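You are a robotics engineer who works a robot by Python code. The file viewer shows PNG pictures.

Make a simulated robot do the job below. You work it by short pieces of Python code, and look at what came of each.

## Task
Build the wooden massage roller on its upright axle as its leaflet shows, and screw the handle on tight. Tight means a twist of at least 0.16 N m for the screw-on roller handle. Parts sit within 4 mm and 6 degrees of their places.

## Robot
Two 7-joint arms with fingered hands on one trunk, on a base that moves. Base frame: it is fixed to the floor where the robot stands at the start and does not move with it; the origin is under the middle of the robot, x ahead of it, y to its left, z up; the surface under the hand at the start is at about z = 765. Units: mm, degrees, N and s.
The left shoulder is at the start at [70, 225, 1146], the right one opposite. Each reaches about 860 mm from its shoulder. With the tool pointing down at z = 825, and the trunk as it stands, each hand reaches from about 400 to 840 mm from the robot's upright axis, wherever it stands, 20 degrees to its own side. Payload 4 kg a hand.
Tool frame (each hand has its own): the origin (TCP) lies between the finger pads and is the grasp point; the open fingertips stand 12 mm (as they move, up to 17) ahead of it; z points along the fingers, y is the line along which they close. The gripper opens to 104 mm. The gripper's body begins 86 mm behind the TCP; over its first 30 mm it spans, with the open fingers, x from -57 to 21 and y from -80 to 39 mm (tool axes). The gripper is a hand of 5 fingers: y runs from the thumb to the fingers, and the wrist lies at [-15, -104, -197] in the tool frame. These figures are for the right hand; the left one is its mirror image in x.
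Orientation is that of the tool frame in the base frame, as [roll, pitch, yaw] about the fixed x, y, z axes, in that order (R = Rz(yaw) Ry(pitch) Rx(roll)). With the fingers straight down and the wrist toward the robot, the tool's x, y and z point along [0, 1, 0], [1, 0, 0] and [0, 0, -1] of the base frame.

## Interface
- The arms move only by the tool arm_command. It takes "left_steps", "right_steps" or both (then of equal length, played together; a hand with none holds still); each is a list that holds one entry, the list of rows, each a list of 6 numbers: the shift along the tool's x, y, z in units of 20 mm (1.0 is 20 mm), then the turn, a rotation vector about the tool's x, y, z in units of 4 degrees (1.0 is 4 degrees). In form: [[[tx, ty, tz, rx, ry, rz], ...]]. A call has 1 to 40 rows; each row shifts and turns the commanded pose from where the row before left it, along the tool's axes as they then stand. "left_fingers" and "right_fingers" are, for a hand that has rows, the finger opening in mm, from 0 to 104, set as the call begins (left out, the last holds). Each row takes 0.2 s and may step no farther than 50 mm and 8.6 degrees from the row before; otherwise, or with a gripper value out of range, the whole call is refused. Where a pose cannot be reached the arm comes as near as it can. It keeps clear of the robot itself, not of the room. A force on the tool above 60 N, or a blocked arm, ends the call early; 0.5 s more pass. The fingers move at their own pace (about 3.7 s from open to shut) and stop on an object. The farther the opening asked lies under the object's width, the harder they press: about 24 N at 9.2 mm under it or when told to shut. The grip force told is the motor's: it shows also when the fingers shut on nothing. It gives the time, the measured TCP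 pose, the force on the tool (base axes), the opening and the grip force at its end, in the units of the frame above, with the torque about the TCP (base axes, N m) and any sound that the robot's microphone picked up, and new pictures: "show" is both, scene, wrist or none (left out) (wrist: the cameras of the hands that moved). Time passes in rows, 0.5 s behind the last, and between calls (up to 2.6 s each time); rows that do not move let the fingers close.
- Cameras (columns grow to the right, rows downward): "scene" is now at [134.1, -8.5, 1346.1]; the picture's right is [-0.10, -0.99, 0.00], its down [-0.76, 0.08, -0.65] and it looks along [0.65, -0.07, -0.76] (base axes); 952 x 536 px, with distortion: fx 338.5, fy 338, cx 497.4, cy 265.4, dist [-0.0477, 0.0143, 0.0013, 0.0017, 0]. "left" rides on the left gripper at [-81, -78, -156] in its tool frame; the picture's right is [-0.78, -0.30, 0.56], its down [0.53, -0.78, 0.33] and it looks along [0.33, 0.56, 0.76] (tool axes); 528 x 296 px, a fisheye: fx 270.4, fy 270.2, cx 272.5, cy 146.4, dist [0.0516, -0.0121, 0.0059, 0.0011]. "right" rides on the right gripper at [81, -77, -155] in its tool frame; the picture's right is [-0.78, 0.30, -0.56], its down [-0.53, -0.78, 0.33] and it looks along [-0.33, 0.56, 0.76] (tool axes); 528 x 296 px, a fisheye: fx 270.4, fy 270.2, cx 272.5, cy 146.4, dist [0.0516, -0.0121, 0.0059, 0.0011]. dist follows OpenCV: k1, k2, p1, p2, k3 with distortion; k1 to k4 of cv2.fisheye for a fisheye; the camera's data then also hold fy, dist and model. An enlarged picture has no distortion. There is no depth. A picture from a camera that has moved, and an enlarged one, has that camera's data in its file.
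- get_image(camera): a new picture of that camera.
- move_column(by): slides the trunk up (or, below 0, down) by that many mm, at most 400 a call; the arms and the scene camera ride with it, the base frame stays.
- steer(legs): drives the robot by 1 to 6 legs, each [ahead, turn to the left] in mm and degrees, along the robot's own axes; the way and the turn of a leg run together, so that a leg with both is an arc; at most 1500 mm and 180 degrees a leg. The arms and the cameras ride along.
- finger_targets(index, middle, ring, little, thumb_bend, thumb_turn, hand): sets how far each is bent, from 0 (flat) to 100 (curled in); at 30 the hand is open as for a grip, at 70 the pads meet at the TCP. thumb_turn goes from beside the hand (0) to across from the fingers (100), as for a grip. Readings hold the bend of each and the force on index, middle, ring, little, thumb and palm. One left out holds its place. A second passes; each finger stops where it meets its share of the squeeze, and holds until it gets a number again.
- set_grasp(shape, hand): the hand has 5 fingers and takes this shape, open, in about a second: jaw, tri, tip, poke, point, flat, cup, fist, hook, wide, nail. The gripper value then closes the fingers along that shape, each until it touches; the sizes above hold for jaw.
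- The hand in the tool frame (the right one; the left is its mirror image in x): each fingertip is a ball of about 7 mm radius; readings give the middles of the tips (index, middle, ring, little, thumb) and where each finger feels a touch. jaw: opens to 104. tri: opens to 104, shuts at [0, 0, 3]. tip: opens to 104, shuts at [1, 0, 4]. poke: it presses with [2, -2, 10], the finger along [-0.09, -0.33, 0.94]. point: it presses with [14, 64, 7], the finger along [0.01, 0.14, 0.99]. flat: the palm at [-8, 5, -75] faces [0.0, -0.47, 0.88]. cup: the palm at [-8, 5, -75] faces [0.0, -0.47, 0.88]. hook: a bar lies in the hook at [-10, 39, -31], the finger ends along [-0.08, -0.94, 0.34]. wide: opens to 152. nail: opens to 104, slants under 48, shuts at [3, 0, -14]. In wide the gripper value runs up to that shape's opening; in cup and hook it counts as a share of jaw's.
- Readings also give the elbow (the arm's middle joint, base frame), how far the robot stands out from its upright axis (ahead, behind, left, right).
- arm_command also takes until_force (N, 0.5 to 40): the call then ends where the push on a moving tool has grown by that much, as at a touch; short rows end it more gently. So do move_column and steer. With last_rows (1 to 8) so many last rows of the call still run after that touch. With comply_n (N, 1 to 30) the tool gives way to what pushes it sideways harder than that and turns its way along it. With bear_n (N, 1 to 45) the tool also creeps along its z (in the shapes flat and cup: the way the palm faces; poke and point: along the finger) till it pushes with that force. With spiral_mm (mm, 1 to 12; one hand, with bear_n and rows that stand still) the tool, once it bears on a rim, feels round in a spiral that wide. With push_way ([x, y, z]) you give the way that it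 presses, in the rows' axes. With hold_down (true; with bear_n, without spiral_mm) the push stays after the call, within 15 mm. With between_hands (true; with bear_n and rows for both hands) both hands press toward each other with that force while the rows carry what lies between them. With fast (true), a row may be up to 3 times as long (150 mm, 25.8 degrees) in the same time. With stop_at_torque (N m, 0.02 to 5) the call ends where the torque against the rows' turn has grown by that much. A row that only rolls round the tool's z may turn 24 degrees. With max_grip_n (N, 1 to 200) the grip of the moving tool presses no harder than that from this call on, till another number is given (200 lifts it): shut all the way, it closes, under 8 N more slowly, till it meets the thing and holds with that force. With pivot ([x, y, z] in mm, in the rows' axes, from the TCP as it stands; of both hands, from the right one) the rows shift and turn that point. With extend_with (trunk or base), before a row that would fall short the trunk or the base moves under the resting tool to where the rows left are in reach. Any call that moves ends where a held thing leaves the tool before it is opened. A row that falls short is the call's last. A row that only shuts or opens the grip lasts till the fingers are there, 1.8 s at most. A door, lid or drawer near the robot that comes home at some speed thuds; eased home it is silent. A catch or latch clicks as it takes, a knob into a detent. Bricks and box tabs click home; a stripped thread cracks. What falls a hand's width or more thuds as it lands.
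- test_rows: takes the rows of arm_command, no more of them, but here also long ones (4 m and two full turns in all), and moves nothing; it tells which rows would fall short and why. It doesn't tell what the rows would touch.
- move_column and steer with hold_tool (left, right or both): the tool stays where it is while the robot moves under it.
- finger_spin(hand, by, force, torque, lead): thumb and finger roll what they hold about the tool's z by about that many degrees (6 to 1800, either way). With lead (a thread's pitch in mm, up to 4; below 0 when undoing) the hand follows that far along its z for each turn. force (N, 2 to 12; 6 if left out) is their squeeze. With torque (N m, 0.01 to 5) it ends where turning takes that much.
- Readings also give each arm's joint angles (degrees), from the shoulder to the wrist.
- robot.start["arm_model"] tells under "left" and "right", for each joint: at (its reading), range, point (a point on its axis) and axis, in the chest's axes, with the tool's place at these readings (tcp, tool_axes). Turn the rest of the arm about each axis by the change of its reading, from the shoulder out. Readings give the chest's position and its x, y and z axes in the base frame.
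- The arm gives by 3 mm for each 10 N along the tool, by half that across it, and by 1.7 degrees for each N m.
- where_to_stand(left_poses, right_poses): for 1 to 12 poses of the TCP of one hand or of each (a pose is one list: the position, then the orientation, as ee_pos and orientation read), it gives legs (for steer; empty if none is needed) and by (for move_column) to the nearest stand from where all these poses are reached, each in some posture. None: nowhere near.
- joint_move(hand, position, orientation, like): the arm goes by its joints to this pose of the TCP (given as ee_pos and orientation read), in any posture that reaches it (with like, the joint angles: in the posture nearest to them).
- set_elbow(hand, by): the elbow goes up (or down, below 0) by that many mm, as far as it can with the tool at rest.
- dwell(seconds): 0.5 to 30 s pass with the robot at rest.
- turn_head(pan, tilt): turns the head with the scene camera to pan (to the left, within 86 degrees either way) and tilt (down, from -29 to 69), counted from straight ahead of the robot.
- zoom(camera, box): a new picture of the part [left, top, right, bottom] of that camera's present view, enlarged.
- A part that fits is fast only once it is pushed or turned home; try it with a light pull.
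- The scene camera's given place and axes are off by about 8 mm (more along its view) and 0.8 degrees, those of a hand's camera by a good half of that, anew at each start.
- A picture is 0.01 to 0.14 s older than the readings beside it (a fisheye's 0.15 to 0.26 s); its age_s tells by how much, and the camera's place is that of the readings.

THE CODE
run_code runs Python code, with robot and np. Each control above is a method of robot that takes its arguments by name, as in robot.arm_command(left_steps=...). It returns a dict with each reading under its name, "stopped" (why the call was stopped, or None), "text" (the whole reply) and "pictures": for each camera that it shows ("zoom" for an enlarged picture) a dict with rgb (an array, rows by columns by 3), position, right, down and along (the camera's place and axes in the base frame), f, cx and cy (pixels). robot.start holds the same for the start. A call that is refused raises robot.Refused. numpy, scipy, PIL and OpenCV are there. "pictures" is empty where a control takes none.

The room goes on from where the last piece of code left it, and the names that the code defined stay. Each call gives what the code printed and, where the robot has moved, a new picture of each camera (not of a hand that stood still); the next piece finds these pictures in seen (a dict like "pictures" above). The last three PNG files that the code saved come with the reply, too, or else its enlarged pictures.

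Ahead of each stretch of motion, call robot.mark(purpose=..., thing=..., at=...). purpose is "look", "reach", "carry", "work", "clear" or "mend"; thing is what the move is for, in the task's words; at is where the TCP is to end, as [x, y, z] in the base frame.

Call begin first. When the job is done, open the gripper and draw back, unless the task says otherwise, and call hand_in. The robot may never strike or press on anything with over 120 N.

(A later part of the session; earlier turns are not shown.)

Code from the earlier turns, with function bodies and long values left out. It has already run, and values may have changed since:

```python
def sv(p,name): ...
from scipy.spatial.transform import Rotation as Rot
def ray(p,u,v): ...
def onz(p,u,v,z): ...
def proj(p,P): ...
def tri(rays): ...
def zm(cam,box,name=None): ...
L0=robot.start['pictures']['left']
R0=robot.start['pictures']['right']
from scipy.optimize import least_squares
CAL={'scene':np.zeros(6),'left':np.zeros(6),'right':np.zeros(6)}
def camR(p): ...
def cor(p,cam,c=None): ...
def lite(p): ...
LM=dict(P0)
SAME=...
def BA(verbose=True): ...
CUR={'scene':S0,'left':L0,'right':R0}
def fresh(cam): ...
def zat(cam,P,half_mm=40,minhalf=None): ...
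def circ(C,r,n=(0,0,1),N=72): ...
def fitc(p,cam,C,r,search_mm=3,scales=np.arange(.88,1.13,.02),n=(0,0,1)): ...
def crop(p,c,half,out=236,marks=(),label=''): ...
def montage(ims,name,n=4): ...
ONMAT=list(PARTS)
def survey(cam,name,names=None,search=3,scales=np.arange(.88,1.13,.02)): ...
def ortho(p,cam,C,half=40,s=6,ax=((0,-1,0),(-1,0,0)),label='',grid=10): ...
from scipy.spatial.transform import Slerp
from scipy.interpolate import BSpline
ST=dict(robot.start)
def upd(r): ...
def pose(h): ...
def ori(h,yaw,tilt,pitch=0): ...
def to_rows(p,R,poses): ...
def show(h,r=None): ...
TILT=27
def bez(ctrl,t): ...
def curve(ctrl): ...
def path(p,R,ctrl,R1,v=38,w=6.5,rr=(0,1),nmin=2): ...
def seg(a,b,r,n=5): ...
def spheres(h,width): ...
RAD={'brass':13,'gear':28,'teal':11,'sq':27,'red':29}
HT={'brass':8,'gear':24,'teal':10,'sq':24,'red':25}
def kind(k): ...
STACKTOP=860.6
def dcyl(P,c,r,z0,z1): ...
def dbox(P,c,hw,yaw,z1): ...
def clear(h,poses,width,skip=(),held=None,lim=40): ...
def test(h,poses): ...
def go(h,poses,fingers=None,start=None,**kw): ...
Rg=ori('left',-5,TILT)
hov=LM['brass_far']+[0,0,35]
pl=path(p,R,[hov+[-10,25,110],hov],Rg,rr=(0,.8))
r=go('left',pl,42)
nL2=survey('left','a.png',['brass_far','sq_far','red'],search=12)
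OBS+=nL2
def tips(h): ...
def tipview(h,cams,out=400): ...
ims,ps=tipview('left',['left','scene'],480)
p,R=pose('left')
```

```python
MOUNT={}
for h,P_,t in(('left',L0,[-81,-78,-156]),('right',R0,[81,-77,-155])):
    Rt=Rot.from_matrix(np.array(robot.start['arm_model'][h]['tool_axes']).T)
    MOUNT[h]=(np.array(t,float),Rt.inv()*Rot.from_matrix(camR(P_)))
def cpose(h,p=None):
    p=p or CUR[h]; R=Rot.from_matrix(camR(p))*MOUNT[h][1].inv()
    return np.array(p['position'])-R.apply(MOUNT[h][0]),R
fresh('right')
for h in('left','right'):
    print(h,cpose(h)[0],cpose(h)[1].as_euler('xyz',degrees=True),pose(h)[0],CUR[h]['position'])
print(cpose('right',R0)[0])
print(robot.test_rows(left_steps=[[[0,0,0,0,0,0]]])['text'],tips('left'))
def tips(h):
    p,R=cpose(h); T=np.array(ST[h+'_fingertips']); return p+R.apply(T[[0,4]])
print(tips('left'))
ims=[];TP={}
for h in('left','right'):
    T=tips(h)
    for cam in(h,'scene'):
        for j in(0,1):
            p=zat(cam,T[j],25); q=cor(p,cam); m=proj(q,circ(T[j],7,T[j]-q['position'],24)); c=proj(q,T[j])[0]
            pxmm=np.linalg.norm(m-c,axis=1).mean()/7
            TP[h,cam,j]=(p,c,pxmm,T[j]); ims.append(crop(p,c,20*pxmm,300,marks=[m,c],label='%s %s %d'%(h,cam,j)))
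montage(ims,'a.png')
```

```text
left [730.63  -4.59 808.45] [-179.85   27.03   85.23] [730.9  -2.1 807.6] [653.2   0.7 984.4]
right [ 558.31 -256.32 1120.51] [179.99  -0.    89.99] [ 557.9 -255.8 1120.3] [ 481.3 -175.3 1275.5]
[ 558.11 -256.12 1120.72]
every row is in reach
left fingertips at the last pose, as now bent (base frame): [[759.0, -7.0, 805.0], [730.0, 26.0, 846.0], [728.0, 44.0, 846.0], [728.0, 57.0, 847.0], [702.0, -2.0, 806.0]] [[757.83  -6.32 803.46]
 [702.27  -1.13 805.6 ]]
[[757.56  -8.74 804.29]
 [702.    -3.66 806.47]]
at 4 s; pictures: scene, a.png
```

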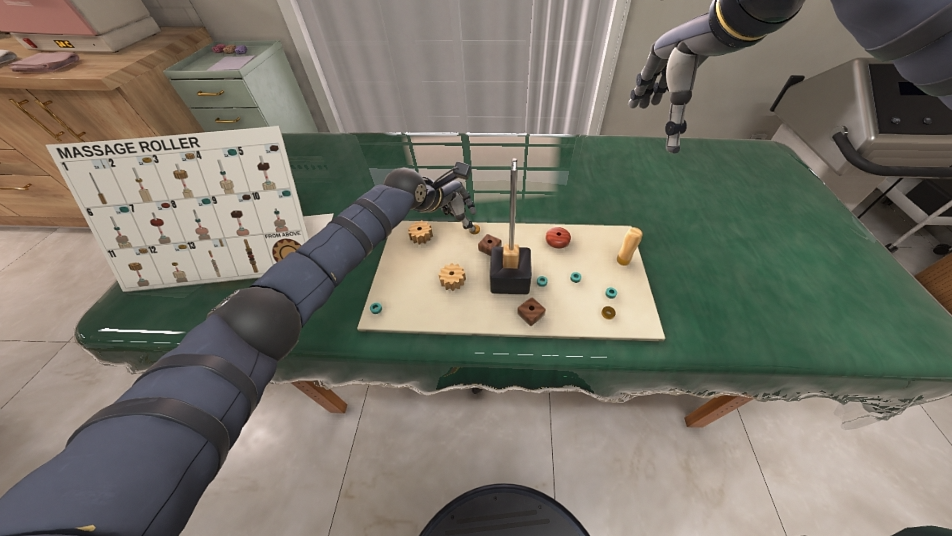

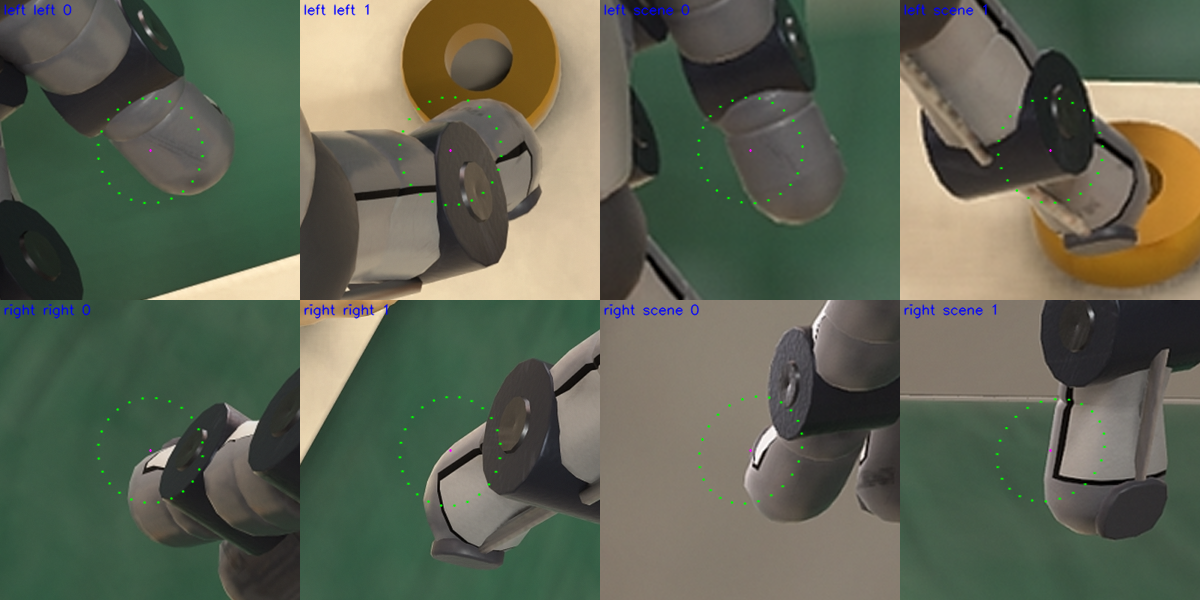

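```python
picks={('left','left',0):(188,149),('left','left',1):(188,153),('left','scene',0):(197,176),('left','scene',1):(195,188),
('right','right',0):(175,200),('right','right',1):(179,200),('right','scene',0):(192,174),('right','scene',1):(200,182)}
TIPOBS=[] # tool-frame points seen by own camera
PRI=[]
for (h,cam,j),(x,y) in picks.items():
    p,c,pxmm,T=TP[h,cam,j]; uv=c+(np.array([x,y])-150)/7.5*pxmm
    if cam=='scene':
        n='ft_%s%d'%(h,j); LM[n]=T.copy(); OBS.append((n,cam,lite(p),uv[0],uv[1],0.05)); PRI+=[(n,a,T[a],1.0) for a in range(3)]
    else: TIPOBS.append((cam,camR(p).T@(T-p['position']),camR(p).T@ray(p,*uv)[1]))
def vkey(cam,p): return (cam,)+tuple(np.round(p['position'],1))
VIEW={}
from scipy.sparse import lil_matrix
def BA(verbose=True,only=None):
    names=sorted({o[0] for o in OBS}); ix={n:i for i,n in enumerate(names)}
    cams=['scene','left','right']; views=sorted({vkey(o[1],o[2]) for o in OBS}); nv=len(views)
    O=np.array([o[2]['position'] for o in OBS],float); RR=np.array([camR(o[2]) for o in OBS])
    D=np.array([camR(o[2]).T@ray(o[2],o[3],o[4])[1] for o in OBS])
    ci=np.array([cams.index(o[1]) for o in OBS]); li=np.array([ix[o[0]] for o in OBS]); sg=np.radians([o[5] for o in OBS]); vi=np.array([views.index(vkey(o[1],o[2])) for o in OBS])
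    tc=np.array([cams.index(t[0]) for t in TIPOBS]); tP=np.array([t[1] for t in TIPOBS]); tD=np.array([t[2] for t in TIPOBS])
    o0=18+6*nv
    def res(x,raw=False):
        C=x[:18].reshape(3,6); V=x[18:o0].reshape(-1,6); P=x[o0:].reshape(-1,3)
        CC=C[ci]+V[vi]; Rc=Rot.from_rotvec(np.radians(CC[:,3:])).as_matrix()
        pc=np.einsum('nji,nj->ni',RR,P[li]-O)-CC[:,:3]
        pc=np.einsum('nji,nj->ni',Rc,pc); dist=np.linalg.norm(pc,axis=1)
        e=pc/dist[:,None]-D
        pt=Rot.from_rotvec(np.radians(C[tc,3:])).inv().apply(tP-C[tc,:3]); et=pt-tD*np.linalg.norm(pt,axis=1)[:,None]
        if raw: return np.linalg.norm(e,axis=1)*dist,np.linalg.norm(et,axis=1)
        r=[(e/sg[:,None]).ravel(),et.ravel()/0.6]
        r.append((C/np.array([[6,6,9,.7,.7,.7],[4,4,5,.45,.45,.45],[4,4,5,.45,.45,.45]])).ravel())
        r.append((V/np.array([.6,.6,.6,.08,.08,.08])).ravel())
        r.append([(P[ix[a],2]-P[ix[b],2])/0.2 for a,b in SAME if a in ix and b in ix])
        r.append((P[ix['tip'],:2]-P[ix['axbase'],:2])/1.0)
        r.append([(P[ix[n],a]-v)/s for n,a,v,s in PRI])
        return np.concatenate(r)
    x0=np.concatenate([CAL[c] for c in cams]+[VIEW.get(v,np.zeros(6)) for v in views]+[LM[n] for n in names])
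    s=least_squares(res,x0,loss='soft_l1',f_scale=2,x_scale='jac')
    sd=np.sqrt(np.diag(np.linalg.pinv(s.jac.T@s.jac)))
    for i,c in enumerate(cams):
        CAL[c]=s.x[6*i:6*i+6]
        if verbose: print(c,CAL[c],'+-',sd[6*i:6*i+6])
    for i,v in enumerate(views):
        VIEW[v]=s.x[18+6*i:24+6*i]
        if verbose: print(v[0],np.array(v[1:]),VIEW[v])
    e,et=res(s.x,True)
    if verbose: print('tips',et)
    for n in names:
        LM[n]=s.x[o0+3*ix[n]:o0+3+3*ix[n]]
        if verbose or (only and n in only): print(n,LM[n],'+-',sd[o0+3*ix[n]:o0+3+3*ix[n]],'err',np.round(e[li==ix[n]],1))
_cor=cor
def cor(p,cam,c=None): return _cor(p,cam,CAL[cam]+VIEW.get(vkey(cam,p),0) if c is None else c)
BA()
```

```text
scene [ -4.75 -10.27  12.28  -1.29  -0.14   0.37] +- [1.92 1.67 1.3  0.14 0.16 0.14]
left [ 1.26 -5.24  3.43 -0.22  0.67  0.14] +- [0.66 0.71 1.36 0.14 0.16 0.15]
right [-4.33  0.37 -9.2  -0.3   0.04  0.04] +- [0.82 0.68 1.17 0.15 0.18 0.15]
left [ 416.3   16.8 1247.8] [ 0.6   0.11  0.54 -0.01  0.03  0.07]
left [653.2   0.7 984.4] [-1.1  -0.54 -0.38  0.02 -0.03 -0.06]
right [ 481.1 -175.1 1275.7] [ 0.31  0.46 -0.25 -0.04  0.02 -0.02]
scene [ 134.1   -8.6 1346.5] [-0.07 -0.3  -0.01  0.05 -0.01 -0.01]
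scene [ 134.1   -8.5 1346.1] [ 0.03  0.21  0.06 -0.06  0.01  0.01]
tips [0.24 0.26 0.17 0.79]
axbase [575.93 -73.34 864.64] +- [1.33 1.01 4.23] err [0.7 1.3 0.8]
brass_far [723.95  -7.67 781.03] +- [1.24 0.78 2.11] err [0.1 0.1 0.1 0. ]
brass_near [ 467.54 -251.73  781.03] +- [0.93 1.04 2.1 ] err [0.1 0. ]
ft_left0 [757.8   -8.86 804.55] +- [0.91 0.77 0.89] err [0.2]
ft_left1 [701.5   -3.62 805.96] +- [0.92 0.75 0.92] err [0.3]
ft_right0 [ 616.38 -250.21 1117.02] +- [0.92 0.76 0.74] err [0.1]
ft_right1 [ 499.27 -256.49 1117.88] +- [0.91 0.81 0.8 ] err [0.2]
gear_far [720.98 118.17 796.92] +- [1.39 0.95 2.08] err [0.  0.  0.1]
gear_near [582.47  47.06 796.92] +- [0.96 0.81 2.07] err [0.1 0.  0. ]
htop [ 595.08 -325.24  865.67] +- [4.37 4.45 9.04] err [0.4 0.2]
red [ 668.76 -195.26  796.9 ] +- [1.09 0.86 1.83] err [0.2 0.3 0.  0.1]
sq_far [662.28 -38.78 797.3 ] +- [1.01 0.71 1.92] err [0.1 0.1 0.  0. ]
sq_near [ 482.09 -101.8   797.31] +- [0.76 0.77 1.93] err [0.1 0.1 0.1]
teal0 [525.95 199.63 783.12] +- [1.08 1.28 2.06] err [0.1 0. ]
teal1 [ 555.59 -137.48  783.12] +- [0.87 0.77 2.05] err [0.1 0.1 0. ]
teal2 [ 558.02 -209.49  783.13] +- [0.93 0.9  2.04] err [0.1 0.1 0.1]
teal3 [ 511.63 -270.79  783.12] +- [0.97 1.07 2.05] err [0.1 0.1]
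tip [ 576.14  -73.27 1059.96] +- [1.   0.6  1.49] err [0. 0. 0.]
at 4 s; pictures: none, as the robot has not moved
```

```python
PC=np.array([0,-0.3,3.5])
def tcp_for(C,R): return np.array(C,float)-R.apply(PC)
Rg=ori('left',-5,TILT,-1.5)
st=cpose('left'); C=LM['brass_far'].copy()
def at(z): return tcp_for([C[0],C[1],z],Rg)
pl=path(*st,[at(797),at(785)],Rg,v=5,rr=(0,.6))+[(at(z),Rg) for z in np.arange(784,774.5,-1)]
print(len(pl),clear('left',pl,42,skip=['brass_far']))
robot.mark(purpose='reach',thing='brass washer',at=[round(float(x),1) for x in at(780)])
r=go('left',pl,start=st,until_force=2.0); show('left',r); print(r['text'][:300])
fresh('left');fresh('scene');print(cpose('left')[0],cpose('left')[0]+cpose('left')[1].apply(PC),tips('left'))
ims,ps=tipview('left',['left','scene'],480); montage(ims,'b.png')
nL3=survey('left','a.png',['brass_far','sq_far','red'],search=5)
```

```text
17 {'sq_far': 12, 'gear_far': 23}
STOPPED: stopped in row 7 (left hand): the force on the tool changed by as much as was asked; the commanded pose now lies on the row's line, as far along as the tool got
t 5.9 {'ee_pos': [725.9, -2.8, 790.7], 'orientation': [178.4, 27.1, 84.3], 'wrist_force': [-0.5, -0.7, -0.2], 'ft_torque': [0.01, 0.02, -0.01], 'width': 40.1, 'grasp_force': 0.0, 'shape': 'tip', 'bend': [53.0, 93.0, 95.0, 96.0, 54.0, 100.0], 'finger forces': [0.1, 0.0, 0.0, 0.0, 0.4, 0.0], 'fingertips': [[0.2, 27.2, 4.5], [9.3, -4.0, -47.7], [24.9, -7.7, -55.3], [36.4, -7.9, -61.8], [-0.4, -28.6, 2.5]], 'joint angles': [59.7, 9.5, -60.9, 48.9, 55.5, -40.4, 35.5], 'elbow': [357.7, 262.6, 986.9], 'touch': [None, None, None, None, [5.7, -31.7, 12.2]]}
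time_s: 5.9
left_ee_pos: [725.9, -2.8, 790.7]
left_orientation: [178.4, 27.1, 84.3]
left_wrist_force: [-0.5, -0.7, -0.2]
left_ft_torque: [0.01, 0.02, -0.01]
left_width: 40.1
left_grasp_force: 0.0
left_shape: tip
left_bend: [53.0, 93.0, 95.0, 96.0, 54.0, 100.0]
left_finger forces: [0.1, 0.0, 0.0, 0.0
[726.15  -5.69 791.47] [725.79  -7.26 788.34] [[753.19  -9.84 788.06]
 [697.58  -4.8  788.7 ]]
left brass_far r 5.61 score 3.66 off [-1.2  -1.11] px/mm 8.6
left sq_far r 5.58 score 5.66 off [-0.25 -0.34] px/mm 9.3
left red r 5.64 score 6.11 off [ 1.73 -1.22] px/mm 9.3
at 6 s; pictures: scene, left, b.png, a.png
```

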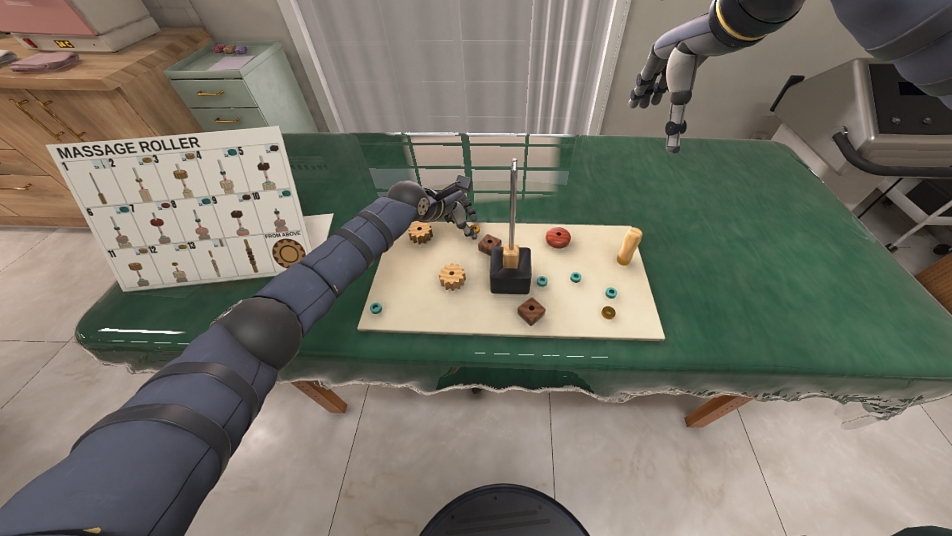

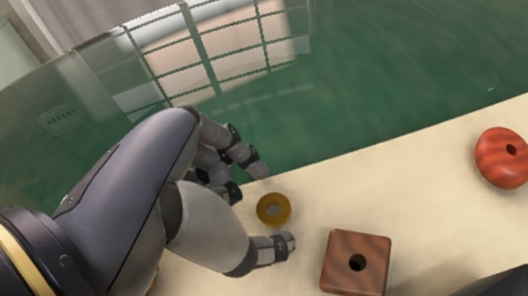

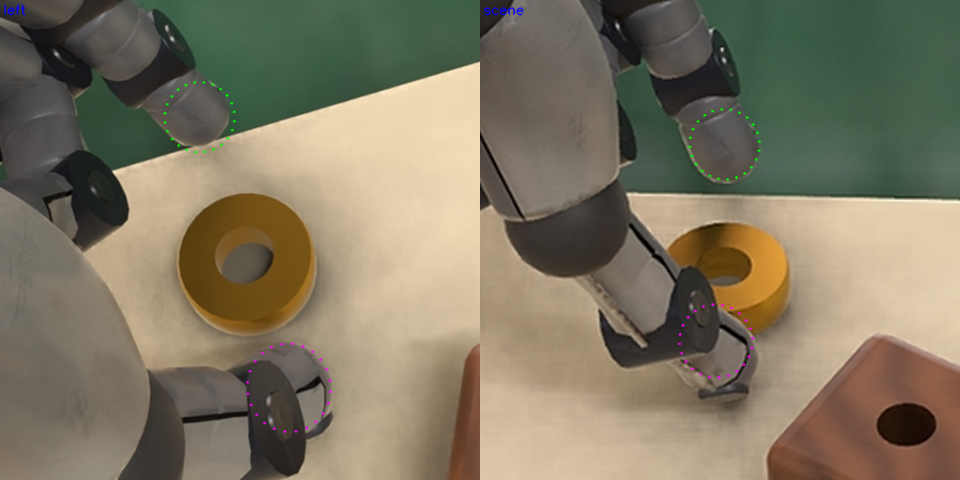

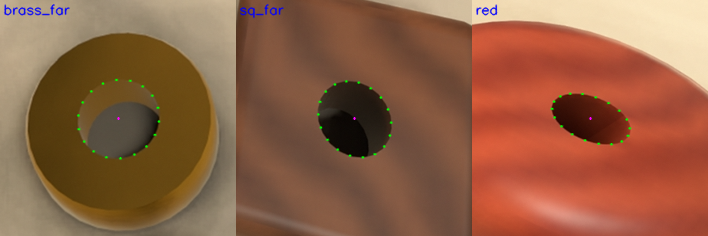

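```python
OBS+=nL3; BA()
p,R=cpose('left'); print('touch',p+R.apply(ST['left_touch'][4]))
T=tips('left')
a=zat('scene',T[1],20,minhalf=20); b=zat('left',T[1],20,minhalf=20)
ims=[]
for pp,cam in((a,'scene'),(b,'left')):
    q=cor(pp,cam); m=proj(q,circ(T[1],7.5,T[1]-q['position'],24)); c=proj(q,T[1])[0]; pxmm=np.linalg.norm(m-c,axis=1).mean()/7.5
    ims.append(crop(pp,c,25*pxmm,600,marks=[m,proj(q,p+R.apply(ST['left_touch'][4]))]))
montage(ims,'a.png')
```

```text
scene [ -3.89 -10.37  13.23  -1.22  -0.23   0.33] +- [1.84 1.66 1.27 0.14 0.15 0.14]
left [ 1.65 -5.12  3.14 -0.2   0.57  0.1 ] +- [0.62 0.7  1.33 0.14 0.15 0.15]
right [-4.4   0.62 -9.57 -0.19  0.04  0.06] +- [0.8  0.66 1.16 0.14 0.18 0.14]
left [ 416.3   16.8 1247.8] [ 0.4  -0.06  0.3  -0.    0.02  0.04]
left [643.9   0.1 965.2] [ 0.62  0.79  1.11 -0.04 -0.02  0.01]
left [653.2   0.7 984.4] [-1.82 -1.15 -1.98  0.05  0.01 -0.04]
right [ 481.1 -175.1 1275.7] [ 0.17  0.27 -0.28 -0.02  0.01 -0.01]
scene [ 134.1   -8.6 1346.5] [ 0.   -0.17 -0.05  0.02  0.   -0.01]
scene [ 134.1   -8.5 1346.1] [-0.04  0.09  0.09 -0.03 -0.01  0.01]
tips [0.18 0.16 0.29 0.72]
axbase [575.58 -73.05 867.13] +- [1.33 0.99 4.18] err [0.7 1.2 0.7]
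brass_far [723.48  -7.26 783.56] +- [1.22 0.66 2.08] err [0.1 0.1 0.1 0.  0. ]
brass_near [ 468.17 -250.56  783.55] +- [0.86 1.01 2.08] err [0.1 0. ]
ft_left0 [757.93  -8.86 804.7 ] +- [0.92 0.76 0.9 ] err [0.3]
ft_left1 [701.64  -3.67 806.11] +- [0.9  0.74 0.9 ] err [0.2]
ft_right0 [ 616.39 -250.09 1116.94] +- [0.92 0.77 0.74] err [0.1]
ft_right1 [ 499.33 -256.36 1117.83] +- [0.9  0.79 0.8 ] err [0.1]
gear_far [720.35 118.1  799.44] +- [1.38 0.85 2.08] err [0. 0. 0.]
gear_near [582.31  47.02 799.44] +- [0.95 0.74 2.08] err [0.1 0.  0. ]
htop [ 595.04 -323.68  867.88] +- [4.36 4.41 8.99] err [0.3 0.1]
red [ 668.49 -194.2   799.54] +- [1.04 0.81 1.83] err [0.1 0.2 0.  0.1 0.1]
sq_far [661.97 -38.35 799.69] +- [0.99 0.62 1.93] err [0.1 0.1 0.  0.  0. ]
sq_near [ 482.49 -101.33  799.69] +- [0.72 0.72 1.94] err [0.  0.1 0.1]
teal0 [525.89 198.93 785.54] +- [1.06 1.19 2.05] err [0.1 0. ]
teal1 [ 555.77 -136.78  785.55] +- [0.83 0.72 2.04] err [0.1 0.  0. ]
teal2 [ 558.25 -208.46  785.55] +- [0.88 0.87 2.04] err [0.1 0.1 0. ]
teal3 [ 512.1  -269.52  785.55] +- [0.91 1.04 2.04] err [0.1 0.1]
tip [ 575.74  -73.03 1061.17] +- [1.   0.58 1.48] err [0. 0. 0.]
touch [694.87  -3.55 777.21]
at 6 s; pictures: a.png
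```

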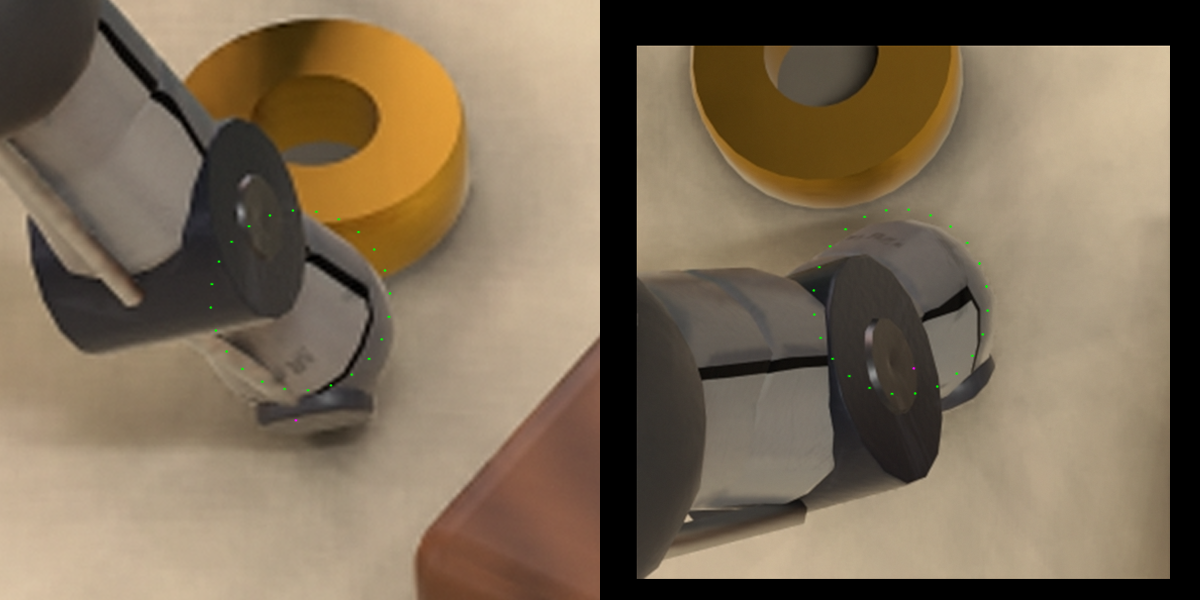

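```python
def bpose(h):
    p=CUR[h]; return cpose(h,_cor(p,h,VIEW.get(vkey(h,p),np.zeros(6))))
def tips(h):
    p,R=bpose(h); T=np.array(ST[h+'_fingertips']); return p+R.apply(T[[0,4]])
p,R=bpose('left'); print(p,R.as_euler('xyz',degrees=True),tips('left'),LM['brass_far'])
T=tips('left'); ims=[];rays=[]
for cam in('left','scene'):
    pp=zat(cam,T[0],25); q=cor(pp,cam); f=fitc(pp,cam,T[0],6.4,2.5,np.arange(.94,1.1,.02),n=T[0]-q['position'])
    ims.append(crop(pp,f['uv'],20*f['pxmm'],400,marks=[f['pts'][::3]])); rays.append(ray(q,*f['uv'])); print(f['r'],f['off'])
I=tri(rays); print(I,R.inv().apply(I[0]-p)); montage(ims,'a.png')
```

```text
[725.89  -5.94 789.98] [178.4   27.04  84.49] [[752.93 -10.08 786.56]
 [697.32  -5.05 787.23]] [723.48  -7.26 783.56]
6.912000000000001 [-0.92 -0.9 ]
6.912000000000001 [-0.71 -1.1 ]
(array([753.92,  -9.52, 787.24]), [np.float64(0.06436659500602473), np.float64(0.06436659500602934)]) [ 0.47 28.15  3.63]
at 6 s; pictures: a.png
```

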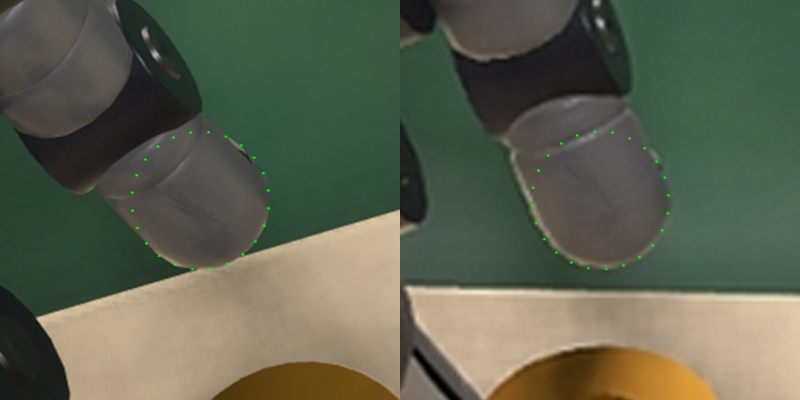

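```python
st=bpose('left'); Rg=ori('left',-5.5,TILT,1.0); C=LM['brass_far'].copy()
pl=path(*st,[tcp_for([C[0],C[1],785.6],Rg)],Rg,nmin=2)
r=go('left',pl,start=st,bear_n=3); show('left',r)
r=upd(robot.arm_command(left_steps=[[[0]*6]],left_fingers=0,max_grip_n=6,bear_n=3)); show('left',r)
fresh('left');fresh('scene');print(cpose('left')[0])
ims,ps=tipview('left',['left','scene'],560); montage(ims,'b.png')
```

```text
t 6.8 {'ee_pos': [723.9, -4.9, 789.7], 'orientation': [-179.3, 27.1, 84.7], 'wrist_force': [1.2, 0.2, 1.7], 'ft_torque': [0.02, 0.05, 0.02], 'width': 41.7, 'grasp_force': 0.1, 'shape': 'tip', 'bend': [53.0, 93.0, 95.0, 96.0, 54.0, 100.0], 'finger forces': [0.3, 0.0, 0.0, 0.0, 2.7, 0.0], 'fingertips': [[0.8, 29.0, 4.0], [9.3, -4.0, -47.7], [24.9, -7.7, -55.3], [36.4, -7.9, -61.8], [-0.2, -27.7, 3.1]], 'joint angles': [60.5, 8.4, -60.5, 46.3, 58.3, -42.1, 32.6], 'elbow': [362.1, 253.7, 993.7], 'touch': [None, None, None, None, [5.0, -29.8, 11.5]]}
t 9.1 {'ee_pos': [725.3, -5.2, 788.0], 'orientation': [-179.5, 27.0, 84.6], 'wrist_force': [3.7, -1.1, 1.4], 'ft_torque': [-0.02, -0.09, 0.0], 'width': 28.6, 'grasp_force': 6.3, 'shape': 'tip', 'bend': [54.0, 96.0, 98.0, 99.0, 64.0, 100.0], 'finger forces': [6.0, 0.1, 0.1, 0.1, 1.7, 0.1], 'fingertips': [[-0.1, 26.7, 4.1], [8.7, -3.7, -51.5], [24.7, -7.4, -58.6], [36.1, -8.2, -66.5], [-1.1, -8.6, 1.0]], 'joint angles': [60.4, 8.4, -60.5, 46.5, 58.1, -41.8, 32.8], 'elbow': [362.1, 253.7, 993.7], 'touch': [[3.6, 26.5, 9.3], None, None, None, [1.0, -3.9, 3.9]]}
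[725.37  -6.9  789.86]
at 9 s; pictures: scene, left, b.png
```

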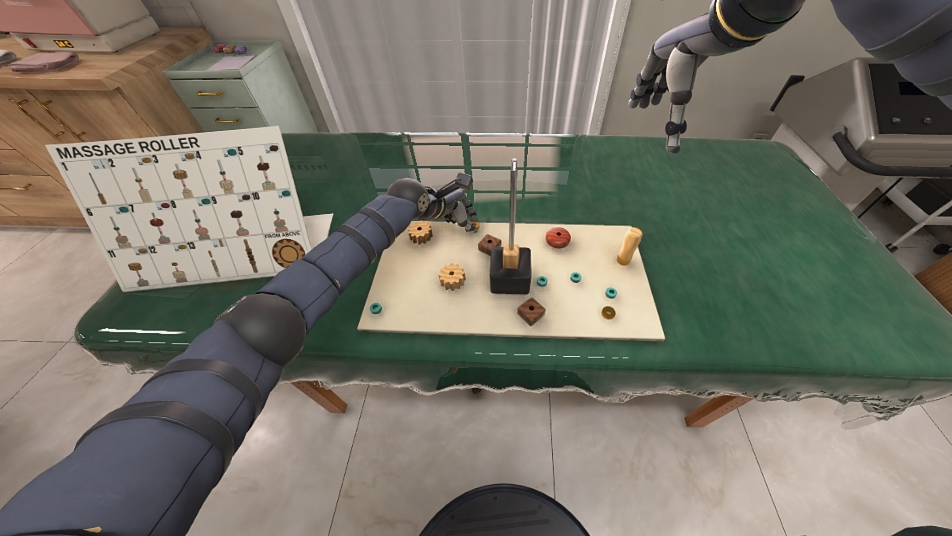

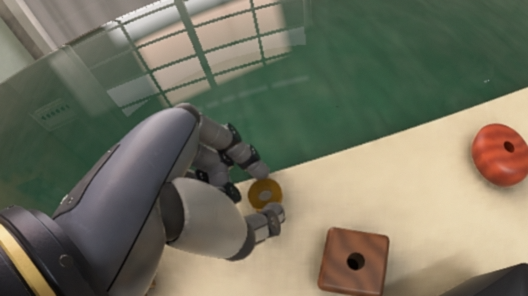

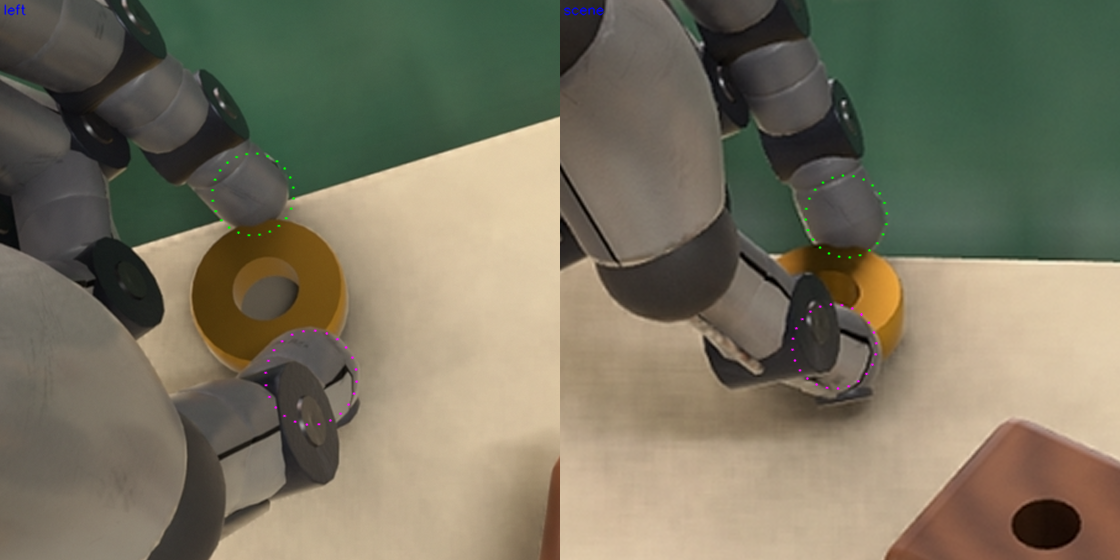

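```python
ONMAT.remove('brass_far')
OBS+=survey('left','a.png',['sq_far','red'],search=5); BA(False,only=['brass_far','sq_far'])
def ball(h,j,r,ims):
    T=tips(h); rays=[]
    for cam in(h,'scene'):
        pp=zat(cam,T[j],25); q=cor(pp,cam); f=fitc(pp,cam,T[j],r,2.5,[1.0],n=T[j]-q['position'])
        ims.append(crop(pp,f['uv'],22*f['pxmm'],380,marks=[f['pts'][::3]])); rays.append(ray(q,*f['uv']))
    return tri(rays)
ims=[]; print(ball('left',0,6.7,ims),ball('left',1,7.3,ims))
rays=[];C=LM['brass_far']+[9,-1,0]
for cam in('left','scene'):
    pp=zat(cam,C,25); q=cor(pp,cam); f=fitc(pp,cam,C,5.55,4,[1.0]); f2=fitc(pp,cam,C,12.7,4,np.arange(.94,1.07,.02)); print(f2['r'])
    ims.append(crop(pp,f['uv'],22*f['pxmm'],380,marks=[f['pts'][::3],f2['pts'][::3]])); rays.append(ray(q,*f['uv']))
print(tri(rays),tips('left'),bpose('left')[0]); montage([ims[i] for i in(0,2,4,1,3,5)],'a.png',3)
```

```text
left sq_far r 5.52 score 5.70 off [-0.37 -0.54] px/mm 9.3
left red r 5.55 score 6.05 off [ 0.7  -0.66] px/mm 9.2
brass_far [723.65  -7.15 784.15] +- [1.03 0.57 1.89] err [0.1 0.1 0.1 0.  0. ]
sq_far [662.14 -38.23 800.24] +- [0.81 0.54 1.73] err [0.1 0.1 0.  0.  0.  0. ]
(array([752.04, -10.15, 787.78]), [np.float64(0.2308204183048169), np.float64(0.23082041830480876)]) (array([716.38,  -6.53, 789.16]), [np.float64(0.9046931325229981), np.float64(0.9046931325229947)])
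12.382499999999999
12.318999999999999
(array([734.29,  -6.91, 785.4 ]), [np.float64(0.00880327548993452), np.float64(0.008803275489940782)]) [[751.31 -11.49 785.3 ]
 [716.25  -7.58 788.79]] [724.95  -6.98 789.12]
at 9 s; pictures: a.png
```

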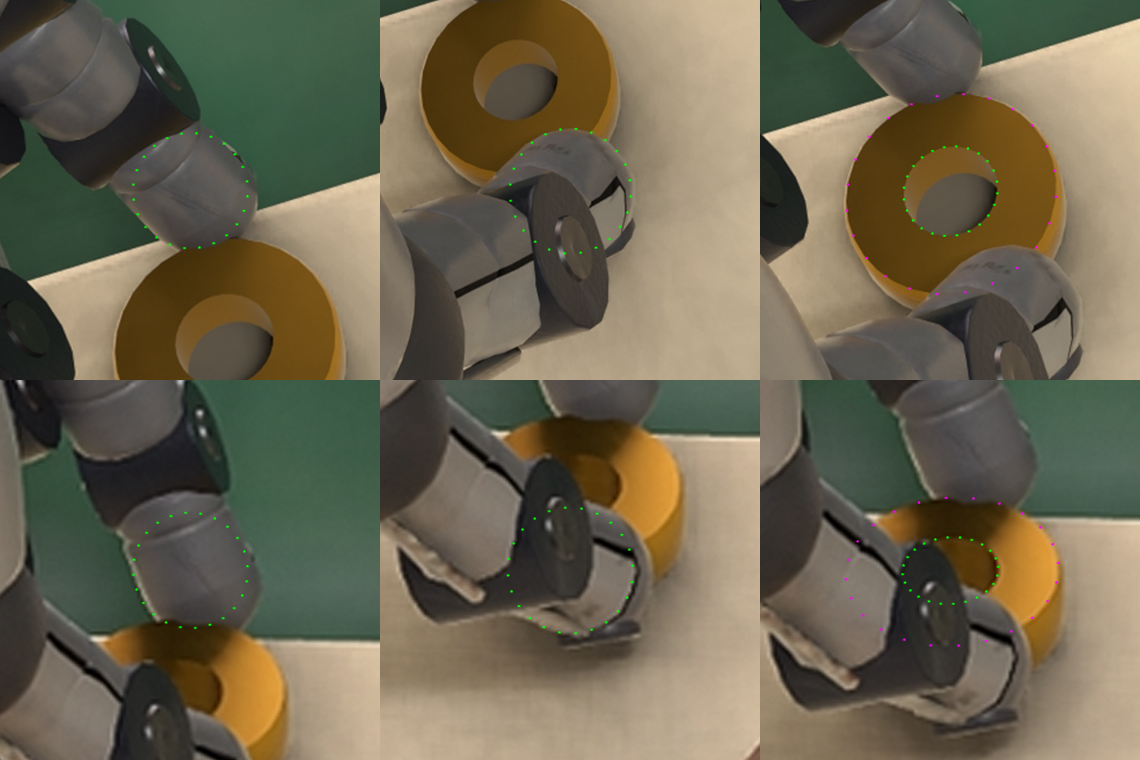

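```python
robot.mark(purpose='carry',thing='brass washer',at=[576,-72,880])
st=bpose('left'); pl=[(st[0]+[0,0,z],st[1]) for z in(2,6,13,20)]
r=go('left',pl,start=st); show('left',r); CMD={'left':pl[-1]}
fresh('left');fresh('scene')
OBS+=survey('left','a.png',['sq_far','red'],search=5); BA(False,only=['brass_far','sq_far'])
def held_fit(h,C,k,ims,search=4,cams=None,n=(0,0,1),out=400):
    rays=[];F=[]
    for cam in cams or (h,'scene'):
        pp=zat(cam,C,RAD[k]+14); q=cor(pp,cam); f=fitc(pp,cam,C,5.5,search,np.arange(.94,1.07,.02),n=n)
        F.append((pp,q,f)); rays.append(ray(q,*f['uv']))
    P,e=tri(rays)
    for pp,q,f in F:
        ims.append(crop(pp,f['uv'],(RAD[k]+12)*f['pxmm'],out,marks=[f['pts'][::3],proj(q,circ(P,RAD[k],N=36)),proj(q,circ(P-[0,0,HT[k]],RAD[k],N=36)),proj(q,circ(P-[0,0,HT[k]],5.5,N=24))]))
    print('hole',P,np.round(e,2),[round(f['r'],2) for _,_,f in F],[round(f['score'],1) for _,_,f in F])
    return P,F
RAD={'brass':12.4,'gear':27.3,'teal':10.8,'sq':26.5,'red':28}
ims=[];T=tips('left');P,F=held_fit('left',T.mean(0)-[0,0,2],'brass',ims,out=560); montage(ims,'a.png')
p,R=bpose('left');print(T,p,CMD['left'][0],R.inv().apply(P-p))
```

```text
STOPPED: stopped in row 4 (left hand): the held thing left the tool; the commanded pose is now the measured one
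t 10.4 {'ee_pos': [722.8, -3.5, 809.1], 'orientation': [-179.1, 27.0, 84.8], 'wrist_force': [0.2, 0.1, -0.2], 'ft_torque': [0.03, -0.01, 0.01], 'width': 17.4, 'grasp_force': 0.1, 'shape': 'tip', 'bend': [59.0, 95.0, 96.0, 98.0, 68.0, 100.0], 'finger forces': [0.0, 0.1, 0.0, 0.1, 0.0, 0.0], 'fingertips': [[0.5, 19.5, 3.8], [9.9, -3.8, -50.1], [24.6, -7.0, -57.0], [35.9, -8.6, -63.8], [-0.4, -9.6, 3.7]], 'joint angles': [61.4, 9.6, -60.2, 49.7, 57.3, -44.8, 35.1], 'elbow': [361.8, 265.4, 998.8], 'touch': [[3.6, 26.5, 9.3], None, None, None, [1.0, -3.9, 3.9]]}
left sq_far r 5.46 score 5.84 off [ 0.49 -0.68] px/mm 9.2
left red r 5.49 score 6.24 off [ 0.25 -0.39] px/mm 8.4
brass_far [723.8   -7.39 784.  ] +- [0.98 0.55 1.86] err [0.1 0.1 0.1 0.  0. ]
sq_far [662.28 -38.46 800.09] +- [0.76 0.52 1.7 ] err [0.1 0.1 0.  0.  0.  0.  0. ]
hole [728.94  -7.26 795.89] [2.79 2.79] [np.float64(5.83), np.float64(5.06)] [np.float64(2.0), np.float64(3.7)]
[[743.09 -10.26 804.17]
 [714.07  -8.22 805.11]] [723.86  -7.13 808.08] [724.95  -6.98 809.12] [ 5.79  5.25 10.64]
at 11 s; pictures: scene, left, a.png
```

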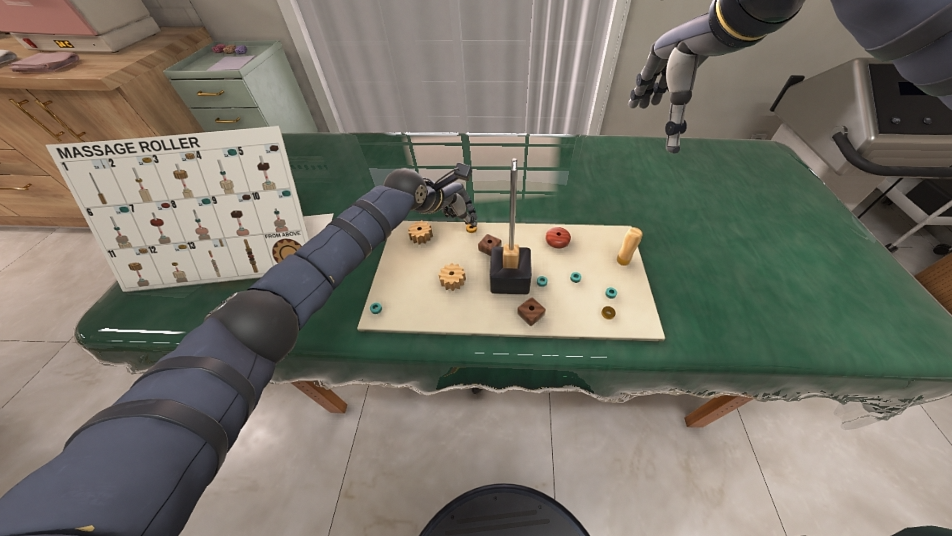

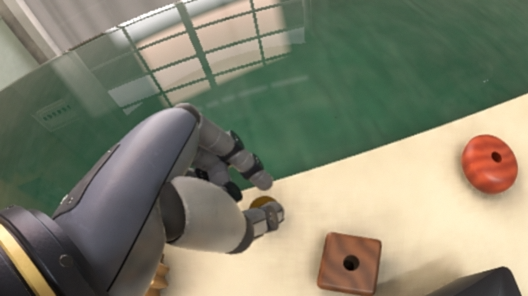

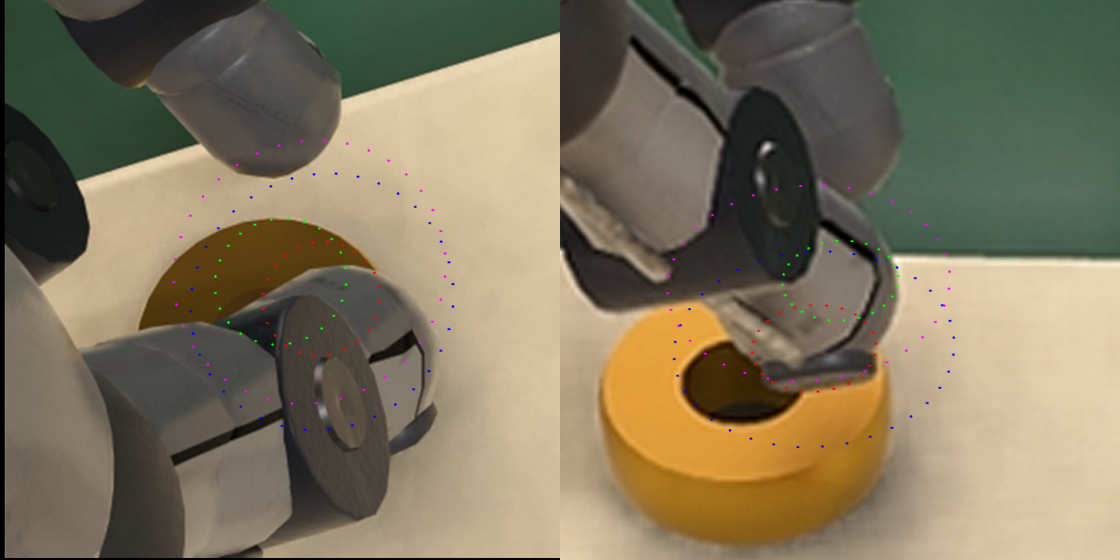

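```python
pp=zat('scene',LM['brass_far'],30); f=fitc(pp,'scene',LM['brass_far']+[0,5,0],5.5,9,[1.0]); Cb=onz(cor(pp,'scene'),*f['uv'],LM['brass_far'][2]); print(Cb,f['score'])
LM['brass_far2']=Cb.copy()
robot.mark(purpose='mend',thing='brass washer',at=[round(float(Cb[0])),round(float(Cb[1])),778])
r=upd(robot.set_grasp(shape='nail',hand='left')); show('left',r)
fresh('left');fresh('scene')
ims,ps=tipview('left',['left','scene'],480); montage(ims+[crop(pp,f['uv'],20*f['pxmm'],480,marks=[f['pts'][::3]])],'b.png')
```

```text
[729.58  -0.73 784.  ] 7.034467303209494
t 11.7 {'ee_pos': [723.0, -3.6, 808.9], 'orientation': [-179.1, 27.0, 84.8], 'wrist_force': [-0.2, 0.2, 0.2], 'ft_torque': [0.02, 0.0, 0.02], 'width': 95.8, 'grasp_force': 0.1, 'shape': 'nail', 'bend': [32.0, 93.0, 95.0, 96.0, 32.0, 99.0], 'finger forces': [0.0, 0.0, 0.0, 0.0, 0.0, 0.0], 'fingertips': [[-0.3, 54.6, 3.3], [8.8, -2.8, -47.4], [25.2, -7.6, -54.7], [35.7, -9.1, -61.4], [-0.6, -57.3, 3.1]], 'joint angles': [61.4, 9.6, -60.2, 49.7, 57.3, -44.8, 35.0], 'elbow': [361.8, 265.4, 998.8], 'touch': [[3.6, 26.5, 9.3], None, None, None, [1.0, -3.9, 3.9]]}
at 12 s; pictures: scene, left, b.png
```

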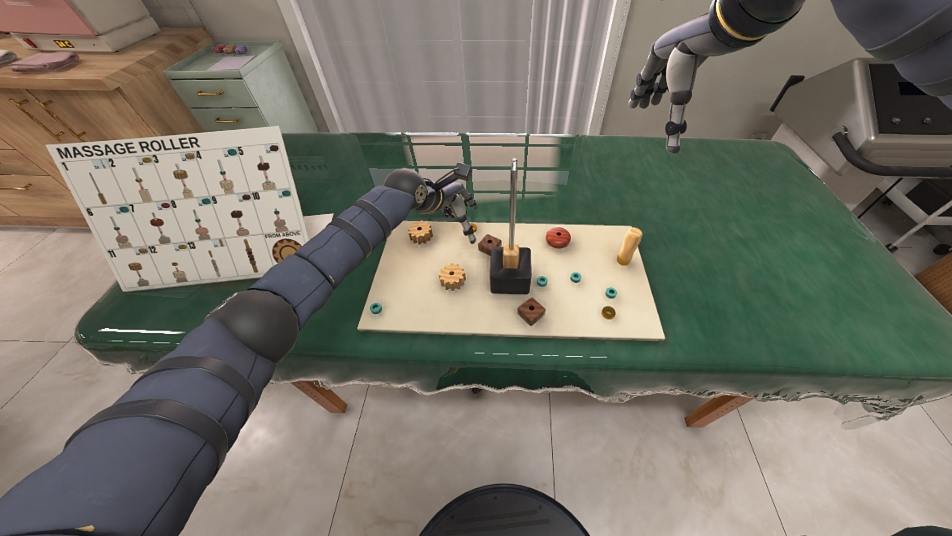

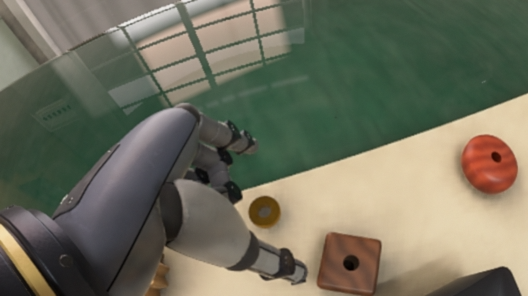

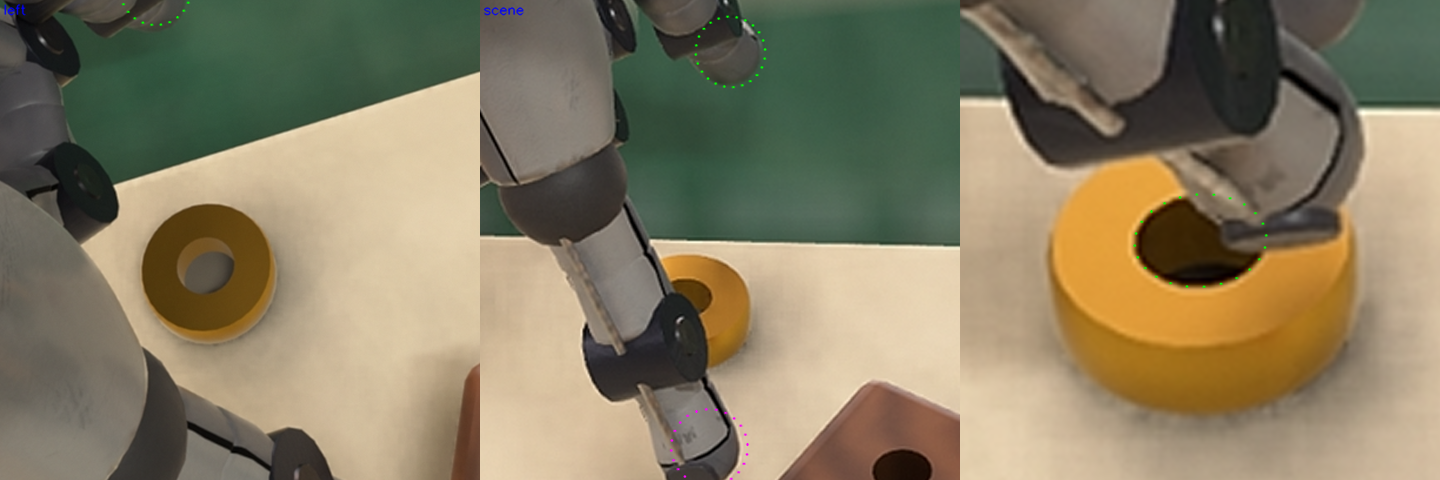

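```python
st=bpose('left'); Rg=ori('left',-5,TILT,0)
tgt=np.r_[(Cb-Rg.apply([-3,0,-12]))[:2],802]
pl=path(*st,[tgt],Rg,nmin=9)
r=go('left',pl,36,start=st); show('left',r); CMD['left']=pl[-1]
fresh('left');fresh('scene')
OBS+=survey('left','a.png',['sq_far','red','brass_far2'],search=5)+[('brass_far2','scene',lite(pp),*f['uv'],0.03)]
SAME.append(('brass_far','brass_far2')); BA(False,only=['brass_far2','sq_far'])
print(tips('left'),bpose('left')[0],cpose('left')[0],tgt)
ims,ps=tipview('left',['left','scene'],640); montage(ims,'b.png')
```

```text
t 14.8 {'ee_pos': [729.1, -0.8, 801.5], 'orientation': [179.9, 26.8, 84.9], 'wrist_force': [-0.4, 0.3, -0.5], 'ft_torque': [0.01, -0.03, -0.01], 'width': 36.5, 'grasp_force': 0.0, 'shape': 'nail', 'bend': [67.0, 93.0, 95.0, 96.0, 46.0, 100.0], 'finger forces': [0.1, 0.0, 0.1, 0.0, 0.0, 0.1], 'fingertips': [[-2.1, 24.7, -13.9], [8.8, -2.8, -47.4], [25.2, -7.6, -54.7], [36.4, -7.6, -62.1], [-1.5, -25.6, -14.8]], 'joint angles': [61.1, 9.1, -59.9, 47.8, 57.2, -42.9, 33.9], 'elbow': [362.6, 263.3, 994.8], 'touch': [[3.6, 26.5, 9.3], None, None, None, [1.0, -3.9, 3.9]]}
left sq_far r 5.46 score 5.67 off [-0.94  0.05] px/mm 9.4
left red r 5.49 score 6.39 off [-0.98  0.21] px/mm 9.1
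left brass_far2 r 5.55 score 4.05 off [-0.59  0.95] px/mm 8.6
brass_far2 [728.55  -0.58 784.48] +- [0.93 0.49 1.47] err [0.  0.1]
sq_far [662.3  -38.31 800.47] +- [0.71 0.47 1.38] err [0.1 0.1 0.  0.1 0.  0.  0.  0. ]
[[753.77  -0.75 814.82]
 [703.75   4.62 815.35]] [728.77  -2.99 801.48] [729.04  -2.25 801.34] [729.34  -3.5  802.  ]
at 15 s; pictures: scene, left, a.png, b.png
```

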